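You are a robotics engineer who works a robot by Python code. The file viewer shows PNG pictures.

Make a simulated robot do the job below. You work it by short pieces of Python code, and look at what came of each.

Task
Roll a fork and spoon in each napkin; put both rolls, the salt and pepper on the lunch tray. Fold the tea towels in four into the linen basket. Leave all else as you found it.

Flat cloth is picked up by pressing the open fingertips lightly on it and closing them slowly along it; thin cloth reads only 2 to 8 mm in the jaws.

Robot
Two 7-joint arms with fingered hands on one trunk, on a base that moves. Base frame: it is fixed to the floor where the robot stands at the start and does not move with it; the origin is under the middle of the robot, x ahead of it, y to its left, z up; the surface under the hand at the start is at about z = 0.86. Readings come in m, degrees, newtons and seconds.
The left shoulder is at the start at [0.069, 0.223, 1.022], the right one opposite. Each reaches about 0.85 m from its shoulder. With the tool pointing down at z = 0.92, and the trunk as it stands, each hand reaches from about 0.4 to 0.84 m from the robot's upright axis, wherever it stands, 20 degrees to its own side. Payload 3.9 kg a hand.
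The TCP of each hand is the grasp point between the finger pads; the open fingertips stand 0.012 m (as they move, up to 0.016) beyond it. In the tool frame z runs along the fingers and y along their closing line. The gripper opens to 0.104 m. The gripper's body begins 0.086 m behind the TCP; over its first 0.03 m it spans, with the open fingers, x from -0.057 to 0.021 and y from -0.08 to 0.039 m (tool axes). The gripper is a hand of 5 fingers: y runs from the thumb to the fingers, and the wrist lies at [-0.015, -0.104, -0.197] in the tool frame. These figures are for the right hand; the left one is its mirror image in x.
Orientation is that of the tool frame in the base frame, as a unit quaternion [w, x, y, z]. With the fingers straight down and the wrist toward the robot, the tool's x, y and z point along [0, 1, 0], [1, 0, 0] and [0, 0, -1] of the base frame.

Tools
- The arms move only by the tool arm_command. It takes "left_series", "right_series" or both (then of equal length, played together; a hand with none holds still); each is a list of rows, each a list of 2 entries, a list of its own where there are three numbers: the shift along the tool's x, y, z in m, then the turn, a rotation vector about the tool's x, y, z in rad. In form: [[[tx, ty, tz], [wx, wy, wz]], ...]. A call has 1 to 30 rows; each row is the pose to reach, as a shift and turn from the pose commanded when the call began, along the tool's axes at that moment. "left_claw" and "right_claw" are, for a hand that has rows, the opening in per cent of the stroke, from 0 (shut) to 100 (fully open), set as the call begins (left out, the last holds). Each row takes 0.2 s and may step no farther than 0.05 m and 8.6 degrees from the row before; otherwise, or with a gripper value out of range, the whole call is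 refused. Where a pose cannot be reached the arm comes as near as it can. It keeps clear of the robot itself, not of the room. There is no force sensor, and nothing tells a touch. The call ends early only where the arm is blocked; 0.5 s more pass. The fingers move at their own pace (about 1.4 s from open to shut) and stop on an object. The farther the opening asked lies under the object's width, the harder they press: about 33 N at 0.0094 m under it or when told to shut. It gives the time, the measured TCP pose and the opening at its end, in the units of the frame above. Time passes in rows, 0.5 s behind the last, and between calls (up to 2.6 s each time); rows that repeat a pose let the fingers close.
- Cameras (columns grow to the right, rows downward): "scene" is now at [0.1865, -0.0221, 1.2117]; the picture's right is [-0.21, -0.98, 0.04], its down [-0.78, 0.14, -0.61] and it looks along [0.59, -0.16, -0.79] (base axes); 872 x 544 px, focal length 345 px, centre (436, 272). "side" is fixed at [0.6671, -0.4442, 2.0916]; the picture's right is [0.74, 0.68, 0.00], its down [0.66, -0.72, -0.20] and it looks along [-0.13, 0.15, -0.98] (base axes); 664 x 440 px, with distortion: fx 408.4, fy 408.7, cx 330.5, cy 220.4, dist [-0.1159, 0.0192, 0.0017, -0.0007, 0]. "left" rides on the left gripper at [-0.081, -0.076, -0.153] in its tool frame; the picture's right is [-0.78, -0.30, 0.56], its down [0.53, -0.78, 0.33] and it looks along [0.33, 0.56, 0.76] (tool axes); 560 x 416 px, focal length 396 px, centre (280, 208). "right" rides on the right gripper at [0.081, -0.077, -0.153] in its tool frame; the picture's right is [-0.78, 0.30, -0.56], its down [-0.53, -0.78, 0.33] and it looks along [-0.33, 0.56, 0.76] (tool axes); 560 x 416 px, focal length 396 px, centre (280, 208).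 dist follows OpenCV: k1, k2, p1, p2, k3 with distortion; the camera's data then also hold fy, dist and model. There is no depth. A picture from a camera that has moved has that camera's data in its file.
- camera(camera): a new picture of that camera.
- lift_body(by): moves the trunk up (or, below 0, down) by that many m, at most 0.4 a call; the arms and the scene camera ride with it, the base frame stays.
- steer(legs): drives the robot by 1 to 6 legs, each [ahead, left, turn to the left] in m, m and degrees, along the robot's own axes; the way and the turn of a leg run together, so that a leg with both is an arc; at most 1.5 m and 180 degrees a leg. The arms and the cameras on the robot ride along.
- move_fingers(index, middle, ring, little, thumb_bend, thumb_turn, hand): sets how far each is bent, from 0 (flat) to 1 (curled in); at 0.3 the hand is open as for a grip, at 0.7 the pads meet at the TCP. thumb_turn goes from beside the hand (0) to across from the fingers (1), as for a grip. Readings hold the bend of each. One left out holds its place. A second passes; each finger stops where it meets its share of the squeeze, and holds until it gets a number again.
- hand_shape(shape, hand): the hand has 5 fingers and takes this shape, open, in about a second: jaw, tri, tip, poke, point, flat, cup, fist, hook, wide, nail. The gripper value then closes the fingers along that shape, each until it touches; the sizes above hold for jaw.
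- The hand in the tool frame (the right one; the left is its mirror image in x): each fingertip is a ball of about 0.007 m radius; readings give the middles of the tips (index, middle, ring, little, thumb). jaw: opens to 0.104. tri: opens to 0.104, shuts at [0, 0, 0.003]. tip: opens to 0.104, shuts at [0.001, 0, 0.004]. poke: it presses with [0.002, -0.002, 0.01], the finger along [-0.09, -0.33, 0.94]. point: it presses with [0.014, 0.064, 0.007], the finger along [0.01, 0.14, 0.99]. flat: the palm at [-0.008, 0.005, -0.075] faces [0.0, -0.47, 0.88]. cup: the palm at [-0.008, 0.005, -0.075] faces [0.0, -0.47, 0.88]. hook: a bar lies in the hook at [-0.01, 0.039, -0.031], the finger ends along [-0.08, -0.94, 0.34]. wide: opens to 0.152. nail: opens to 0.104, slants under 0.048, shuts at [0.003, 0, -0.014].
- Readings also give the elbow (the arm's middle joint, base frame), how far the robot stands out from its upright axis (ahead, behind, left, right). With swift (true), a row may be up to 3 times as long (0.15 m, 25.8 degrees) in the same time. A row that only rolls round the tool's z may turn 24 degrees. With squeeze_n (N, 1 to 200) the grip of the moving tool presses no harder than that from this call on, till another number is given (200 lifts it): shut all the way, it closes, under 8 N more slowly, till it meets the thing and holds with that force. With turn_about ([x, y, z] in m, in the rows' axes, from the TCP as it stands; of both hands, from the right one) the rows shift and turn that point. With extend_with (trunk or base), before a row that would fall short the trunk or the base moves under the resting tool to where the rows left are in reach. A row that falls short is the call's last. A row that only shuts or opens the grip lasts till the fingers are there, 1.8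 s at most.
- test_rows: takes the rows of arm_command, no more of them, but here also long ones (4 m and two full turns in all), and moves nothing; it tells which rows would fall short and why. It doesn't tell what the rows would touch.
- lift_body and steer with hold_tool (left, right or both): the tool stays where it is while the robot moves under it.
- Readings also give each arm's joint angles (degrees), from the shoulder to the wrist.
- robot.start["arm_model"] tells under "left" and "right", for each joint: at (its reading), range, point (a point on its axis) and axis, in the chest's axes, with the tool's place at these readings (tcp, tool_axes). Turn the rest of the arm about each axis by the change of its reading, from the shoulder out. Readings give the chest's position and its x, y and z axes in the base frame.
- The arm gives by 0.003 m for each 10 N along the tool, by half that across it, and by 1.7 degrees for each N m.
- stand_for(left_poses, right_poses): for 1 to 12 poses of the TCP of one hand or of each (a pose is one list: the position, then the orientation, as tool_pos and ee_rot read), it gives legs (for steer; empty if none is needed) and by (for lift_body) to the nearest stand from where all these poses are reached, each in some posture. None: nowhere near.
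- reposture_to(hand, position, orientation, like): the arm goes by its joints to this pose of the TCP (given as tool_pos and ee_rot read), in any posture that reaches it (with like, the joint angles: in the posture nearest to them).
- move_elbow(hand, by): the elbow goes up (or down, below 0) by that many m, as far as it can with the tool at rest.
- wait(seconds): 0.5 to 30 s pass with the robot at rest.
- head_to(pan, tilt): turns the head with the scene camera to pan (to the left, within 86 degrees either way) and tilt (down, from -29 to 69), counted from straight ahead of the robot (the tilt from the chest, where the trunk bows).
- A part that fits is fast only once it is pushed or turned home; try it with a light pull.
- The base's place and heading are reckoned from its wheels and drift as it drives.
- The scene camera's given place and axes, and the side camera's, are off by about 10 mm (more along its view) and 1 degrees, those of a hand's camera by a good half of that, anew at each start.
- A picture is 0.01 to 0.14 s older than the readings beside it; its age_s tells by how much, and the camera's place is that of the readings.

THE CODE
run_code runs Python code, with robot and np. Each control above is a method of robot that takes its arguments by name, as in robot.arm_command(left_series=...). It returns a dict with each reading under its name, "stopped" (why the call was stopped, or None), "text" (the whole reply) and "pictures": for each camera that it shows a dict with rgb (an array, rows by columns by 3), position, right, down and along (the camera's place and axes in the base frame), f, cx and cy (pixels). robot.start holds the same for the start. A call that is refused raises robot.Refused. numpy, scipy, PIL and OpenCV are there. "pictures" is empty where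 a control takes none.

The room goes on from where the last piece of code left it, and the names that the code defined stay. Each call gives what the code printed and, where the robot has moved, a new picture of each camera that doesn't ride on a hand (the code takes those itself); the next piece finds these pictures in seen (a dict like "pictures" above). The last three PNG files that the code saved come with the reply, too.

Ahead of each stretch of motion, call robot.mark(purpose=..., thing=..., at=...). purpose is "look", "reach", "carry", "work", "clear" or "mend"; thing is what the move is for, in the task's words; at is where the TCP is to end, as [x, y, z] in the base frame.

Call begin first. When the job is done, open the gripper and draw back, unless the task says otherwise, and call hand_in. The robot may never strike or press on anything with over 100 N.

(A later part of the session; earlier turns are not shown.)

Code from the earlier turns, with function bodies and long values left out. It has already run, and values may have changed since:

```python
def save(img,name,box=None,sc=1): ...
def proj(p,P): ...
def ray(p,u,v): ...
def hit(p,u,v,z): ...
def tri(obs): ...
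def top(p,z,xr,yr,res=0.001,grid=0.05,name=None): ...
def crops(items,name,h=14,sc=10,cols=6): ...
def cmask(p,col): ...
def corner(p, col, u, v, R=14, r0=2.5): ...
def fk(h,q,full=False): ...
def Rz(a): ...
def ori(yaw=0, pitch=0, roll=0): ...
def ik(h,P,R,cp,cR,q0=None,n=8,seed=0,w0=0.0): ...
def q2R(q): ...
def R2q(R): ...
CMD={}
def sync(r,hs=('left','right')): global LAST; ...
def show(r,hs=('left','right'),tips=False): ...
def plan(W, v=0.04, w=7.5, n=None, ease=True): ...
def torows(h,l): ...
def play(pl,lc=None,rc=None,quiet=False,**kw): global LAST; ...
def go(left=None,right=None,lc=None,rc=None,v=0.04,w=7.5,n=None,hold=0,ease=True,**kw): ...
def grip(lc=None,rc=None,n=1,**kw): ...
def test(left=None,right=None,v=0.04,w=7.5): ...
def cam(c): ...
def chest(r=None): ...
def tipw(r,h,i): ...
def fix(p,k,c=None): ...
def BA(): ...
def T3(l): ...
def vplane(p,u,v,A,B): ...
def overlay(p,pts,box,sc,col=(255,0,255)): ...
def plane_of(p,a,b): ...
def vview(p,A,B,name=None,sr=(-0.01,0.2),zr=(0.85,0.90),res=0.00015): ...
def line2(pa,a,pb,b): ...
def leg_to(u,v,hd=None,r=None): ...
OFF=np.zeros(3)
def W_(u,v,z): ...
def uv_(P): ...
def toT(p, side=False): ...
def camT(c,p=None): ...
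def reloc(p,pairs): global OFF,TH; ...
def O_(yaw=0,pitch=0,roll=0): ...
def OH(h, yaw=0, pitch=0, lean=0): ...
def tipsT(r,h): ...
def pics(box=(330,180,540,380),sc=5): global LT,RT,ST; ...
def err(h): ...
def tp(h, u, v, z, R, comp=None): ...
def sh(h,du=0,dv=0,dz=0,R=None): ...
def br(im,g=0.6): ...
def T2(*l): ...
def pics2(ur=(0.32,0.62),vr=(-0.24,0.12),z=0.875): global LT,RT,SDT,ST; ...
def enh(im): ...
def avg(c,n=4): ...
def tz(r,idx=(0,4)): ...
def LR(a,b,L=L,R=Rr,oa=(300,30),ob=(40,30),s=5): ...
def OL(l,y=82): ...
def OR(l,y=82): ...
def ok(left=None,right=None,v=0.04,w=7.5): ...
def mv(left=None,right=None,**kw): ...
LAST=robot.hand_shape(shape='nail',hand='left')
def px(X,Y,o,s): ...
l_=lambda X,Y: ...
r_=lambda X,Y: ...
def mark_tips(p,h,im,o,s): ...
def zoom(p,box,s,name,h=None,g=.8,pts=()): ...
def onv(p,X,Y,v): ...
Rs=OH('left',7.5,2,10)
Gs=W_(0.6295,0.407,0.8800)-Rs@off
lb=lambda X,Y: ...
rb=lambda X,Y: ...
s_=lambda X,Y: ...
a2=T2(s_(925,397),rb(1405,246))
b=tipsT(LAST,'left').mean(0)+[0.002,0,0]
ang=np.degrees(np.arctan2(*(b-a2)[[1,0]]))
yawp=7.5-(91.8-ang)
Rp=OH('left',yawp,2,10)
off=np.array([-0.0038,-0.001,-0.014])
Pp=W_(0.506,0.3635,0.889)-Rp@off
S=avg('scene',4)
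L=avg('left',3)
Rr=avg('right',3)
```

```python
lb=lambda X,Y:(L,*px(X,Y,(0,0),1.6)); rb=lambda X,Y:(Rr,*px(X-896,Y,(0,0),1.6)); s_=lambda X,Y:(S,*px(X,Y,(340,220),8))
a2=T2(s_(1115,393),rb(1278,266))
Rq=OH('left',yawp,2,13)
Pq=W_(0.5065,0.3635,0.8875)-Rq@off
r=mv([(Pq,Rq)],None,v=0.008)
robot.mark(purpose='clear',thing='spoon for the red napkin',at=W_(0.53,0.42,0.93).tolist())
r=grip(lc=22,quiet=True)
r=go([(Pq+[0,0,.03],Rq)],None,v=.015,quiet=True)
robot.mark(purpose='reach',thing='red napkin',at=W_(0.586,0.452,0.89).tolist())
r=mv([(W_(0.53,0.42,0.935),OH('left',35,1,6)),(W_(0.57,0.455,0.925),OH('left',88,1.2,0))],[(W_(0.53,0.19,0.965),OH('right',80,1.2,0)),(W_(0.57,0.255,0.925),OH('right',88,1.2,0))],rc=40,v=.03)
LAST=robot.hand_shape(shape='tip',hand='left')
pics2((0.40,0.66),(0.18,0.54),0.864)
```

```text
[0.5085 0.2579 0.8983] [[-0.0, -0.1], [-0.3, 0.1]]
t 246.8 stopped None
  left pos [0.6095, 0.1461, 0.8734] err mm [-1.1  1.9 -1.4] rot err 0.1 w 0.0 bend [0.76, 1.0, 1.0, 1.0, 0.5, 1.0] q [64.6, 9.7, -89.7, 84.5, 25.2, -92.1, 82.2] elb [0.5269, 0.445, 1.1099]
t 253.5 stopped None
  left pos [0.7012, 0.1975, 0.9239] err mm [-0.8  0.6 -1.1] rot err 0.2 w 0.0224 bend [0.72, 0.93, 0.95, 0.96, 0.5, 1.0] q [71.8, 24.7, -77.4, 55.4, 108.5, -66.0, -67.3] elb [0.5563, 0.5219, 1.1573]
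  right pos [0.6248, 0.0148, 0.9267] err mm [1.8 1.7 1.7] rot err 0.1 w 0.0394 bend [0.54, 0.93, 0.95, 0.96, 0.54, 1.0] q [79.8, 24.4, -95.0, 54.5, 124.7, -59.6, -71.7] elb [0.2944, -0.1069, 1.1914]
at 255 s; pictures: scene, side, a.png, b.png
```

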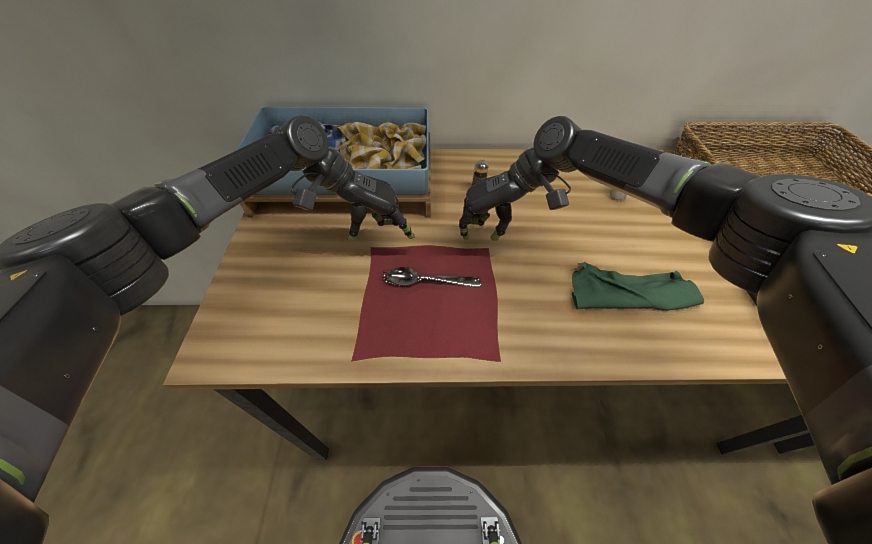

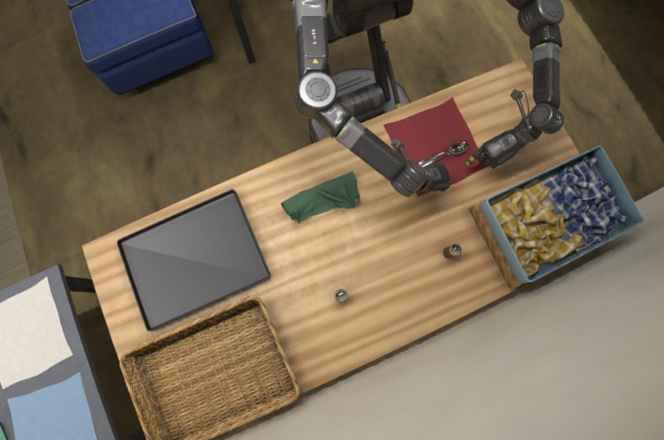

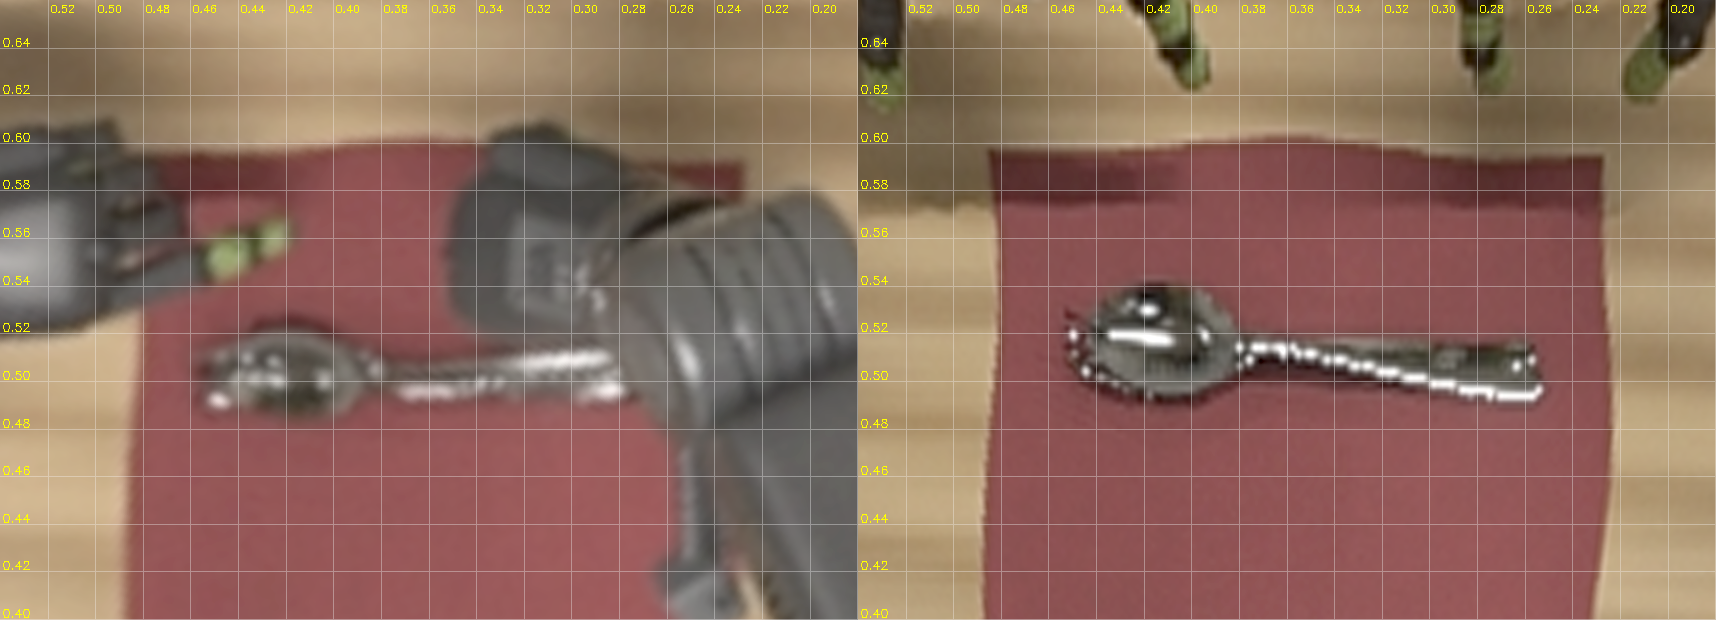

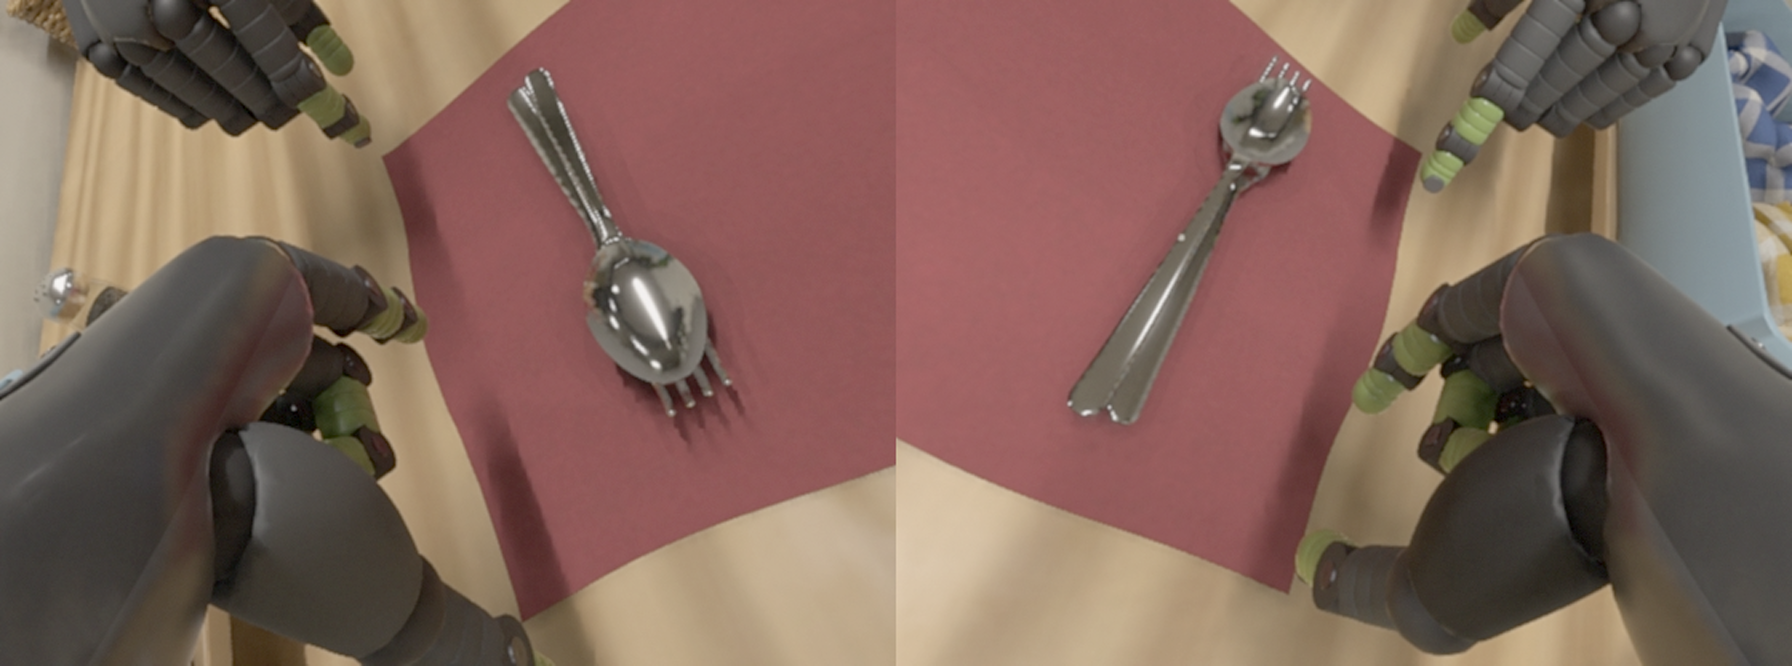

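```python
RL=OH('left',89,1.2,0);RR=OH('right',89,1.2,0)
robot.mark(purpose='reach',thing='red napkin',at=W_(0.586,0.4505,0.87).tolist())
r=mv([(W_(0.584,0.452,0.905),RL),(W_(0.586,0.4505,0.884),RL)],[(W_(0.582,0.262,0.905),RR),(W_(0.585,0.2645,0.884),RR)],lc=41,rc=41,v=0.012,quiet=True)
E={h:err(h) for h in('left','right')};print(E)
r=go([tp('left',0.5865,0.4505,0.8665,RL,E)],[tp('right',0.585,0.2645,0.8665,RR,E)],v=0.012,quiet=True)
print(tipsT(LAST,'left'));print(tipsT(LAST,'right'))
prof=((0.005,0),(0.011,0),(0.017,0),(0.020,0.001),(0.020,0.003))
r=play({'left':[sh('left',0,-d_,z) for d_,z in prof],'right':[sh('right',0,d_,z) for d_,z in prof]},0,0,squeeze_n=15)
print(tipsT(LAST,'left'));print(tipsT(LAST,'right'))
robot.mark(purpose='work',thing='red napkin',at=W_(0.575,0.43,0.895).tolist())
r=go([sh('left',-0.006,0,0.022,OH('left',89,1.2,6))],[sh('right',-0.006,0,0.022,OH('right',89,1.2,6))],v=0.012)
pics2((0.40,0.66),(0.18,0.54),0.864)
```

```text
{'left': array([-0.00090922,  0.00218691, -0.0019    ]), 'right': array([0.00107357, 0.00116917, 0.0003    ])}
[[0.58810325 0.42096506 0.86922954]
 [0.58632126 0.47904767 0.86915899]]
[[0.58417431 0.29293634 0.86866586]
 [0.58451244 0.23631584 0.86841145]]
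t 260.3 stopped None
  left pos [0.7097, 0.1671, 0.8736] err mm [ 1.   1.5 -1. ] rot err 0.3 w 0.0002 bend [0.68, 0.95, 0.97, 0.98, 0.7, 1.0] q [69.4, 13.4, -77.5, 36.3, 110.2, -66.0, -78.4] elb [0.5399, 0.462, 1.1395]
  right pos [0.6487, 0.034, 0.8735] err mm [1.  1.1 0.7] rot err 0.4 w 0.0 bend [0.69, 0.95, 0.97, 0.98, 0.7, 1.0] q [73.6, 13.6, -91.8, 37.0, 123.9, -61.8, -80.5] elb [0.3253, -0.055, 1.1545]
[[0.5864437  0.42566625 0.86980778]
 [0.58876567 0.43841718 0.86953866]]
[[0.58351061 0.28711192 0.86994388]
 [0.58535004 0.27479671 0.86924238]]
t 261.6 stopped None
  left pos [0.702, 0.1683, 0.8933] err mm [-1.2  0.3 -3.3] rot err 0.2 w 0.0002 bend [0.68, 1.0, 1.0, 1.0, 0.7, 1.0] q [70.1, 21.8, -80.2, 54.5, 107.0, -57.9, -70.7] elb [0.5516, 0.5087, 1.1466]
  right pos [0.6433, 0.0357, 0.8964] err mm [1.1 0.4 1.6] rot err 0.3 w 0.0 bend [0.69, 1.0, 1.0, 1.0, 0.7, 1.0] q [77.2, 21.8, -96.4, 54.9, 122.4, -51.3, -74.4] elb [0.3022, -0.0939, 1.1803]
at 262 s; pictures: scene, side, a.png, b.png
```

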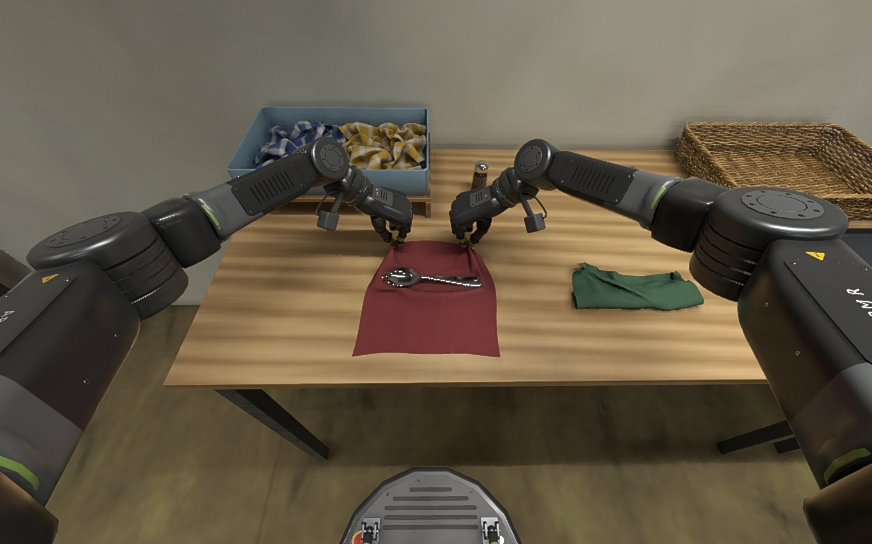

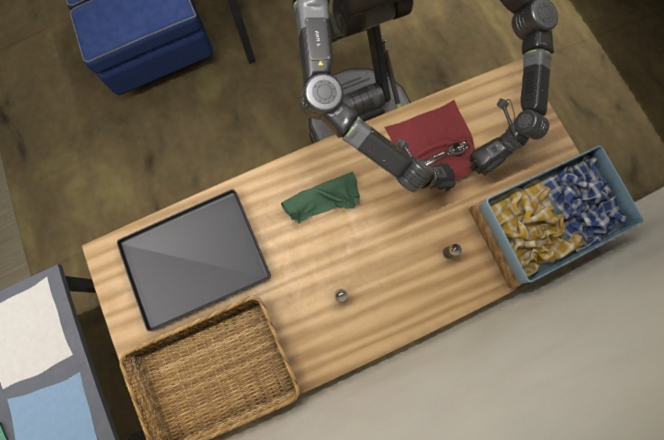

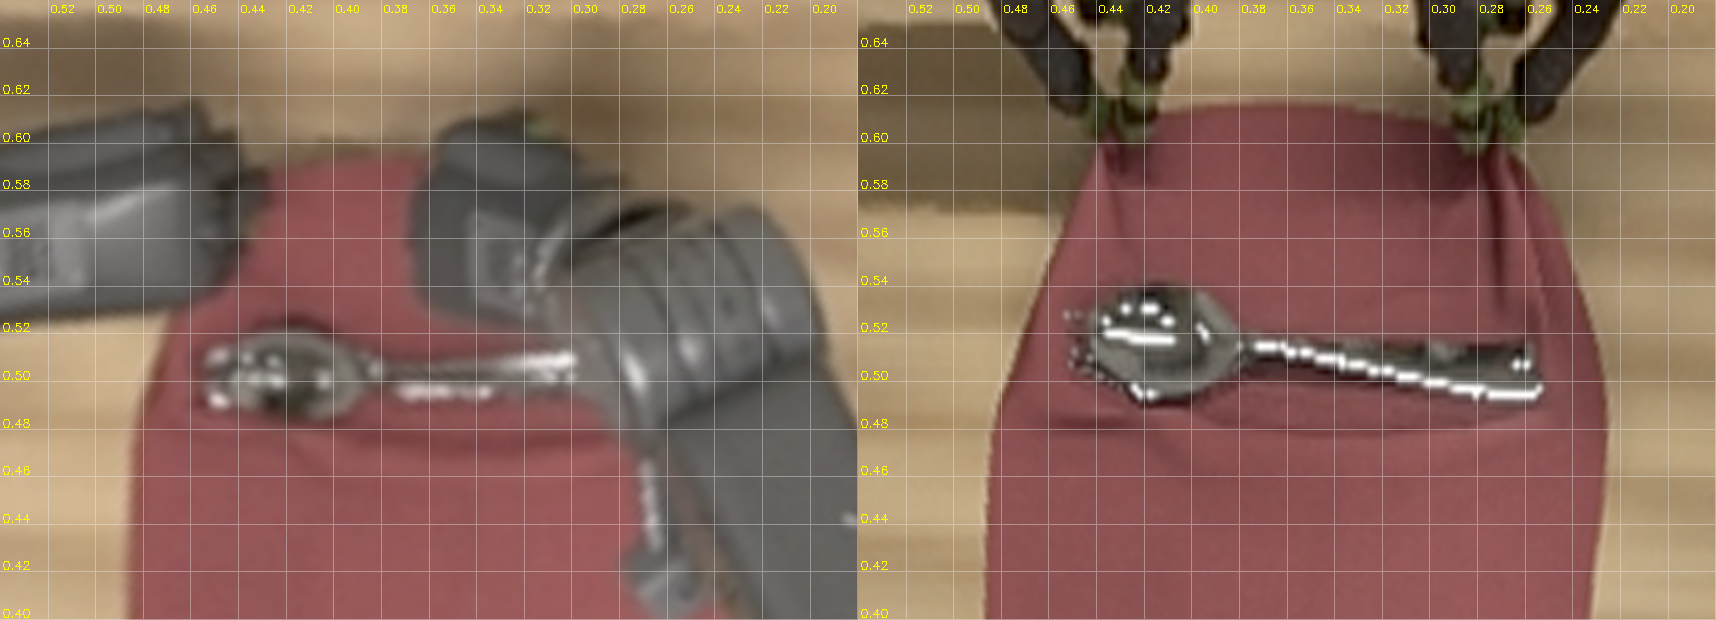

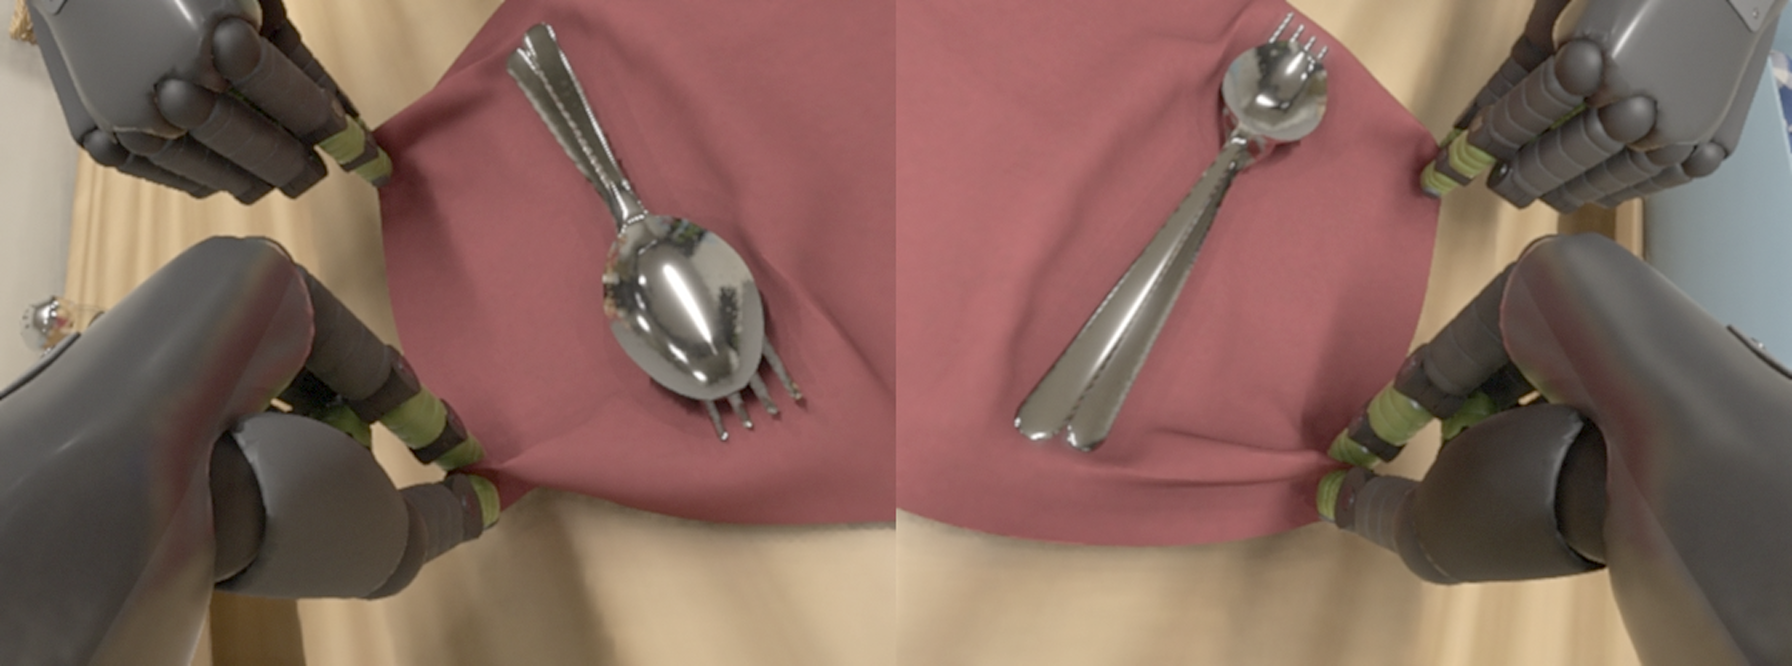

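```python
robot.mark(purpose='work',thing='red napkin',at=W_(0.479,0.431,0.895).tolist())
def OL(l,y=86): return OH('left',y,1.2,l)
def OR(l,y=86): return OH('right',y,1.2,l)
Lw=[(W_(0.562,0.431,0.921),OL(16)),(W_(0.528,0.431,0.934),OL(26)),(W_(0.496,0.431,0.922),OL(36)),(W_(0.479,0.431,0.897),OL(44))]
Rw=[(W_(0.559,0.280,0.919),OR(16)),(W_(0.525,0.280,0.930),OR(26)),(W_(0.494,0.280,0.915),OR(36)),(W_(0.479,0.280,0.884),OR(44))]
r=mv(Lw,Rw,v=0.015,w=6)
pics2((0.40,0.66),(0.18,0.54),0.872)
print(tipsT(LAST,'left'));print(tipsT(LAST,'right'))
```

```text
t 264.5 stopped None
  left pos [0.6089, 0.2122, 0.8975] err mm [-0.   1.4  0.5] rot err 0.4 w 0.0002 bend [0.67, 1.0, 1.0, 1.0, 0.7, 1.0] q [52.0, 45.5, -81.6, 111.6, 22.9, -33.2, -13.2] elb [0.5073, 0.6539, 1.1017]
  right pos [0.5493, 0.0735, 0.8863] err mm [0.  1.5 2.3] rot err 0.5 w 0.0 bend [0.69, 1.0, 1.0, 1.0, 0.7, 1.0] q [62.1, 44.5, -95.8, 109.8, 13.7, -29.5, 2.1] elb [0.1791, -0.1636, 1.1314]
[[0.48068673 0.42692614 0.89252104]
 [0.48001632 0.44117076 0.89438685]]
[[0.47975873 0.28406657 0.88245131]
 [0.48077807 0.27165997 0.88321107]]
at 265 s; pictures: scene, side, a.png, b.png
```

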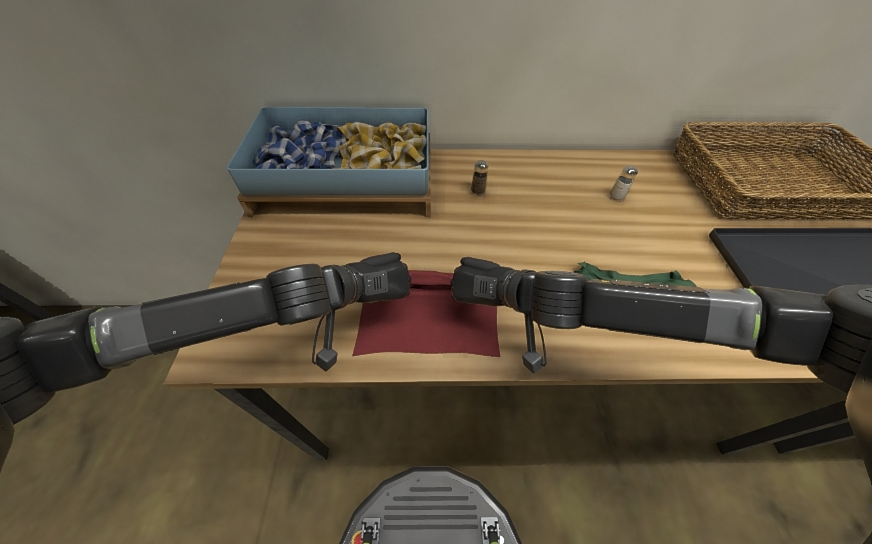

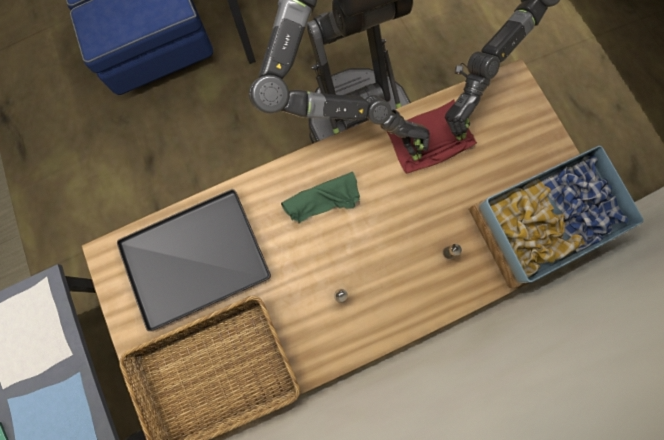

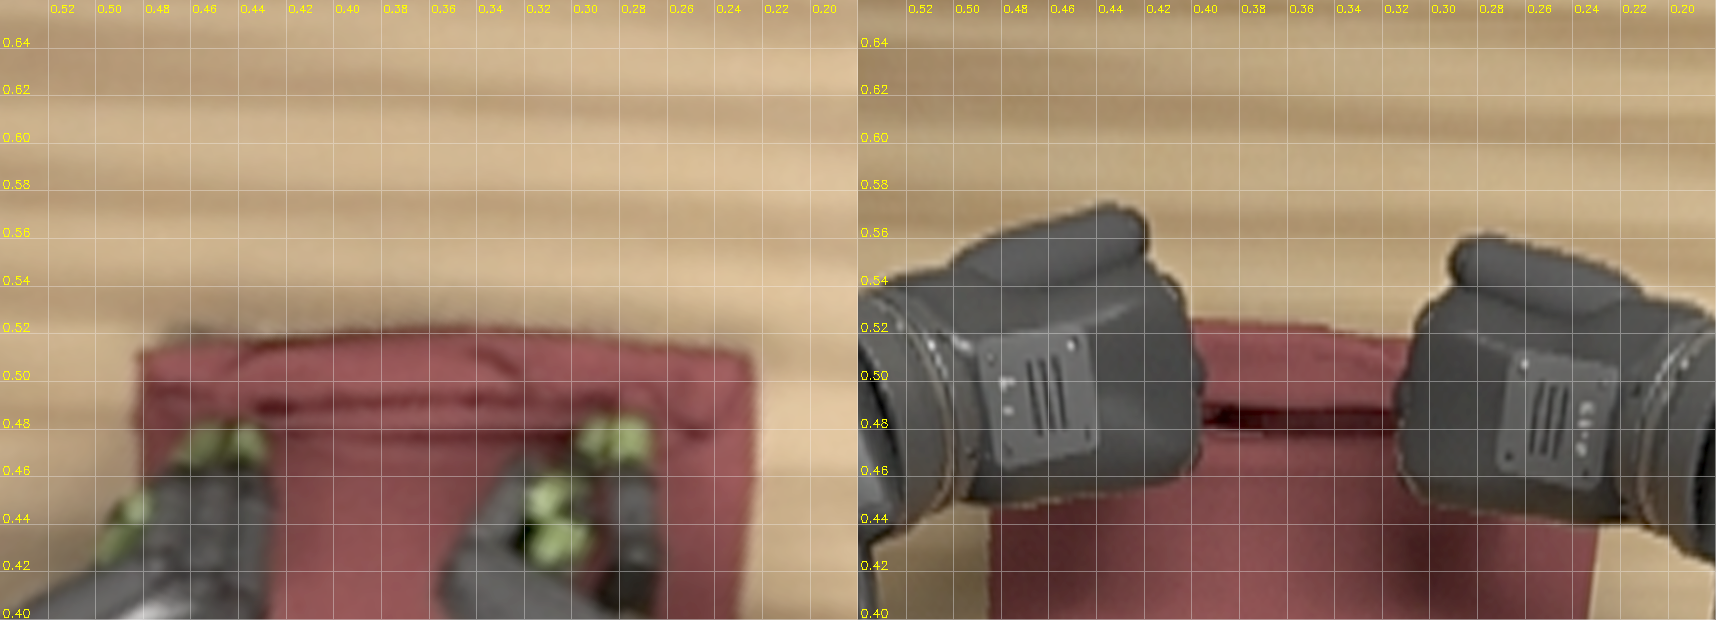

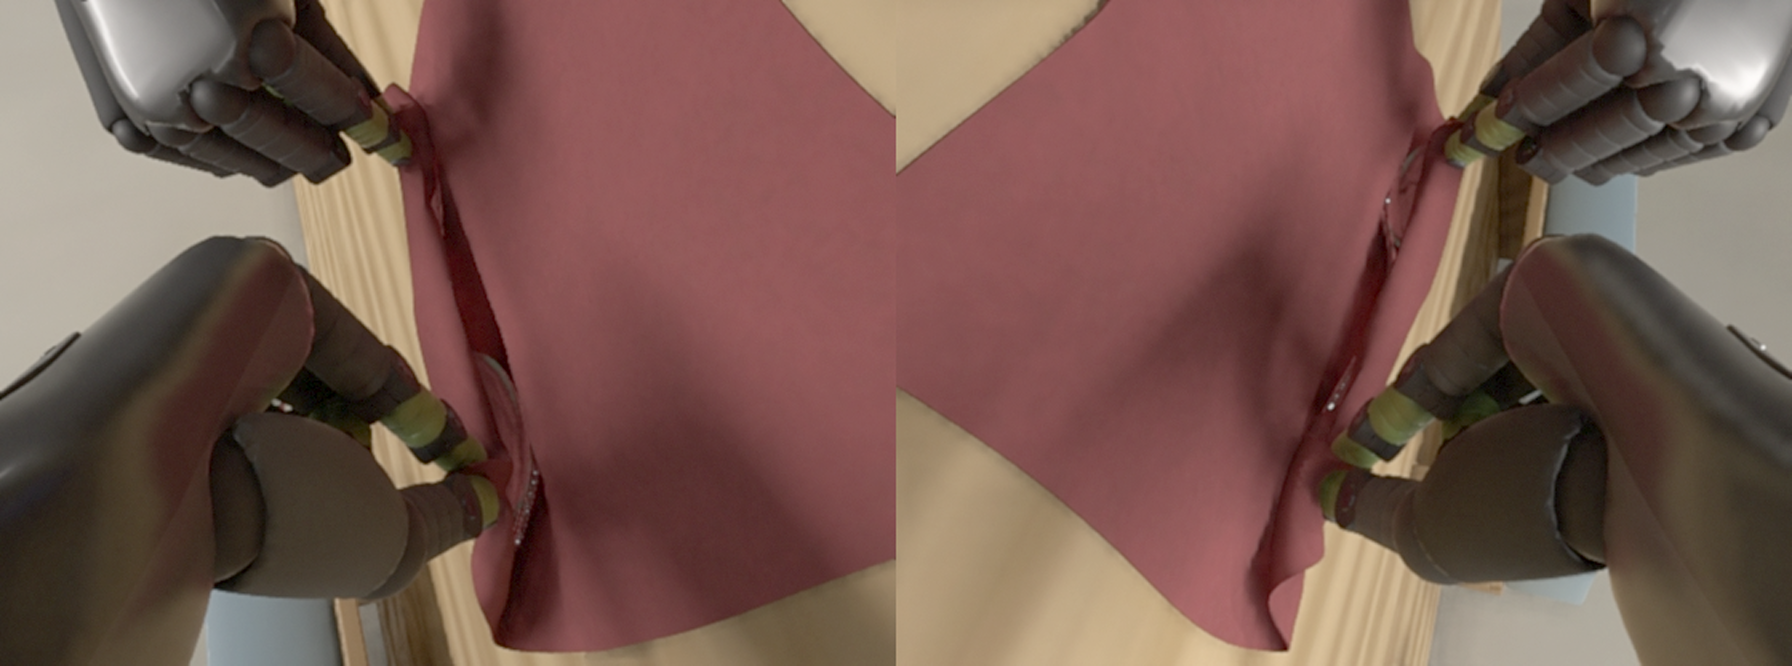

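```python
r=mv([(W_(0.471,0.431,0.893),OL(45)),(W_(0.465,0.431,0.884),OL(46))],[(W_(0.474,0.280,0.881),OR(45)),(W_(0.470,0.280,0.875),OR(46))],v=0.008,w=6,quiet=True)
robot.mark(purpose='clear',thing='red napkin',at=W_(0.43,0.44,0.92).tolist())
r=grip(41,41,n=1,quiet=True)
robot.mark(purpose='reach',thing='red napkin',at=W_(0.35,0.455,0.885).tolist())
RL=OH('left',82,1.2,0);RR=OH('right',82,1.2,0)
r=mv([sh('left',-0.012,0.002,0.016,OL(40)),(W_(0.40,0.447,0.92),OL(20,84)),(W_(0.352,0.454,0.895),RL)],[sh('right',-0.012,-0.002,0.016,OR(40)),(W_(0.40,0.273,0.92),OR(20,84)),(W_(0.350,0.270,0.895),RR)],v=0.022,w=7.5)
pics2((0.30,0.56),(0.18,0.54),0.864)
print(tipsT(LAST,'left'));print(tipsT(LAST,'right'))
```

```text
t 270.2 stopped None
  left pos [0.5018, 0.2851, 0.8936] err mm [ 0.5  3.  -1.4] rot err 0.1 w 0.0409 bend [0.53, 0.93, 0.95, 0.96, 0.54, 1.0] q [64.3, 52.6, -89.1, 115.6, 82.0, -43.1, -24.5] elb [0.5186, 0.6794, 1.1527]
  right pos [0.4284, 0.1147, 0.8959] err mm [1.6 0.9 0.9] rot err 0.3 w 0.0428 bend [0.53, 0.93, 0.95, 0.96, 0.53, 1.0] q [84.4, 47.2, -113.5, 115.6, 85.1, -29.8, -17.9] elb [0.1907, -0.1815, 1.214]
[[0.3551093  0.42907934 0.89032115]
 [0.34728296 0.48626612 0.89054737]]
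[[0.35521697 0.29882471 0.89232391]
 [0.34689655 0.24324275 0.89155857]]
at 270 s; pictures: scene, side, a.png, b.png
```

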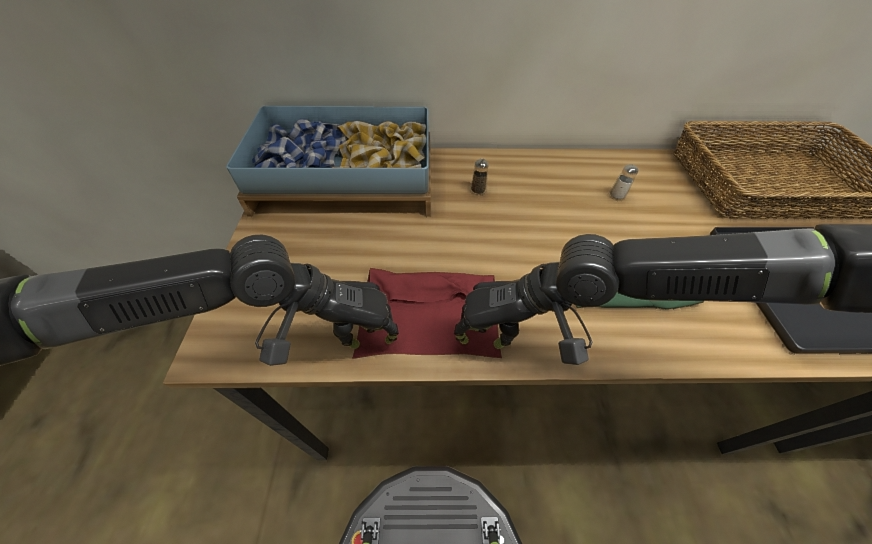

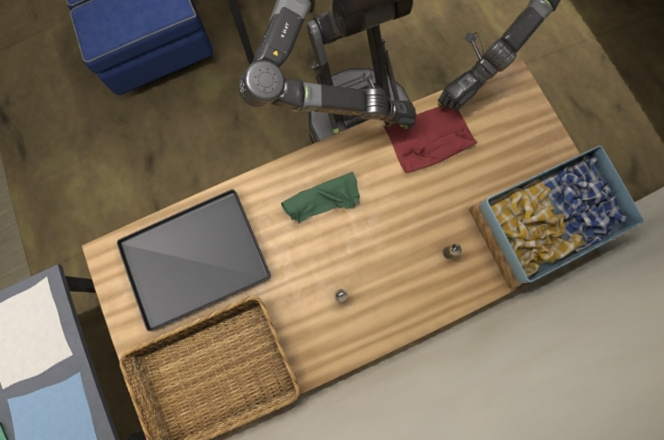

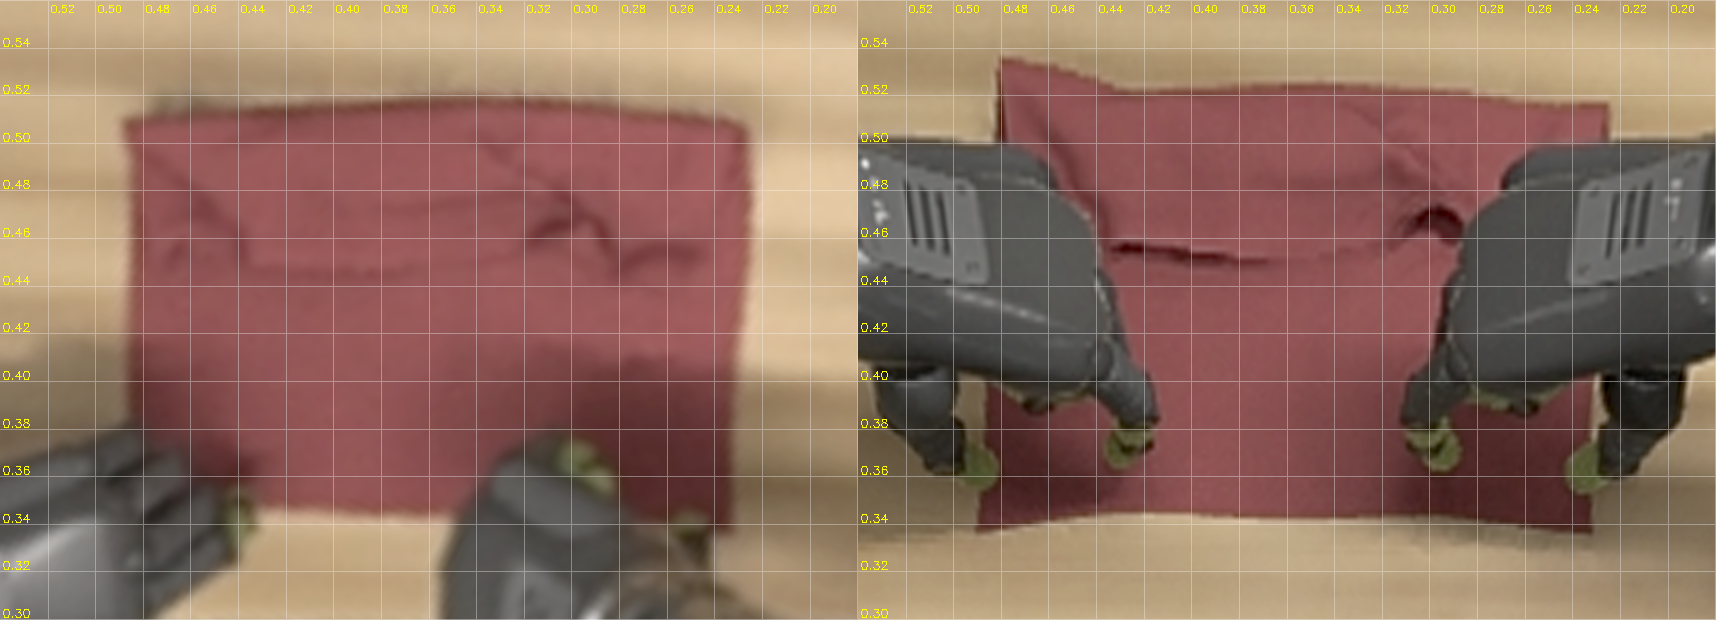

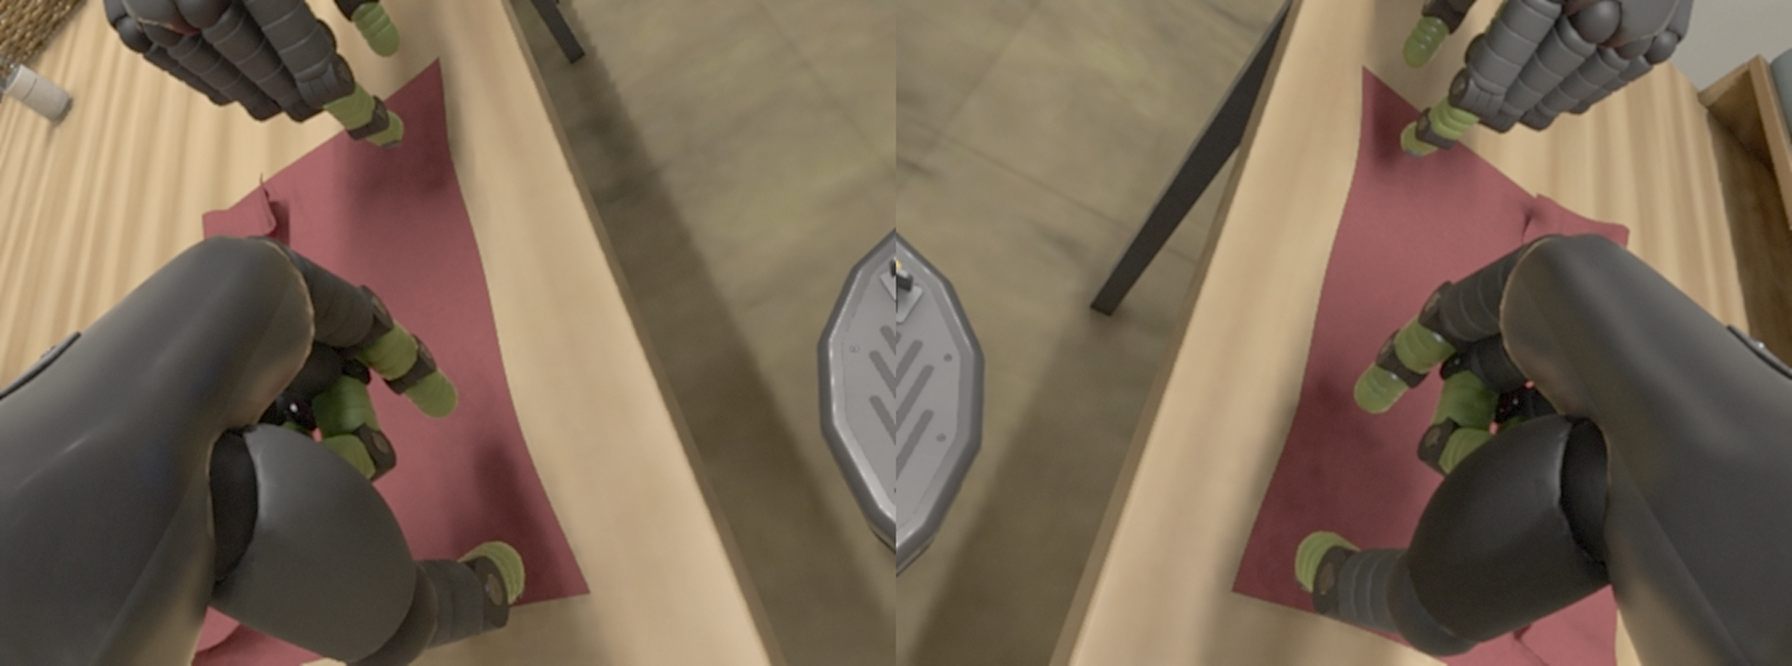

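```python
E={h:err(h) for h in('left','right')}
r=mv([tp('left',0.3495,0.455,0.8665,RL,E)],[tp('right',0.3485,0.2685,0.8662,RR,E)],v=0.012,quiet=True)
print(tipsT(LAST,'left'));print(tipsT(LAST,'right'))
prof=((0.005,0),(0.011,0),(0.017,0),(0.020,0.001),(0.020,0.003))
r=play({'left':[sh('left',0.139*d_,-d_,z) for d_,z in prof],'right':[sh('right',0.139*d_,d_,z) for d_,z in prof]},0,0,squeeze_n=15)
print(tipsT(LAST,'left'));print(tipsT(LAST,'right'))
vl=uv_(CMD['left'][0])[1];vr=uv_(CMD['right'][0])[1];print(vl,vr)
robot.mark(purpose='work',thing='red napkin',at=W_(0.462,vl,0.975).tolist())
Lw=[(W_(0.358,vl,0.900),OL(0,80)),(W_(0.381,vl-.001,0.940),OL(-2,78)),(W_(0.418,vl-.002,0.968),OL(-6,78)),(W_(0.460,vl-.003,0.977),OL(-10,78))]
Rw=[(W_(0.357,vr,0.900),OR(0,80)),(W_(0.380,vr-.001,0.940),OR(-2,78)),(W_(0.417,vr-.002,0.968),OR(-6,78)),(W_(0.459,vr-.003,0.977),OR(-10,78))]
r=mv(Lw,Rw,v=0.016)
pics2((0.36,0.62),(0.18,0.54),0.872)
```

```text
[[0.35439672 0.42518696 0.86935768]
 [0.34631833 0.48272717 0.86900579]]
[[0.35057663 0.29612518 0.86800246]
 [0.34263917 0.23925496 0.86866262]]
t 272.8 stopped None
  left pos [0.493, 0.262, 0.8732] err mm [-0.6  0.5 -0.8] rot err 0.2 w 0.0044 bend [0.7, 0.93, 0.95, 0.96, 0.64, 1.0] q [62.0, 48.0, -89.7, 113.2, 77.1, -42.1, -21.0] elb [0.524, 0.6587, 1.1304]
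  right pos [0.434, 0.1315, 0.8733] err mm [0.3 2.2 1.1] rot err 0.1 w 0.0085 bend [0.67, 0.93, 0.95, 0.96, 0.63, 1.0] q [80.8, 43.5, -113.2, 113.1, 79.7, -28.5, -13.6] elb [0.2054, -0.1715, 1.1962]
[[0.35075114 0.42885931 0.86967325]
 [0.35043732 0.44882741 0.86999966]]
[[0.34964886 0.2964671  0.86875296]
 [0.34649075 0.27243565 0.87023471]]
0.4320665993575253 0.2869625723415292
t 275.9 stopped None
  left pos [0.5901, 0.2163, 0.9759] err mm [-0.6 -0.2 -1.1] rot err 0.4 w 0.0 bend [0.69, 1.0, 1.0, 1.0, 0.7, 1.0] q [73.8, 38.5, -80.3, 89.8, 105.4, -60.2, -32.5] elb [0.5527, 0.6008, 1.1766]
  right pos [0.5317, 0.0852, 0.9801] err mm [-0.8  1.6  3.1] rot err 0.4 w 0.0002 bend [0.7, 1.0, 1.0, 1.0, 0.7, 1.0] q [86.3, 37.9, -98.1, 90.0, 116.7, -51.0, -35.7] elb [0.2365, -0.156, 1.2287]
at 276 s; pictures: scene, side, a.png, b.png
```

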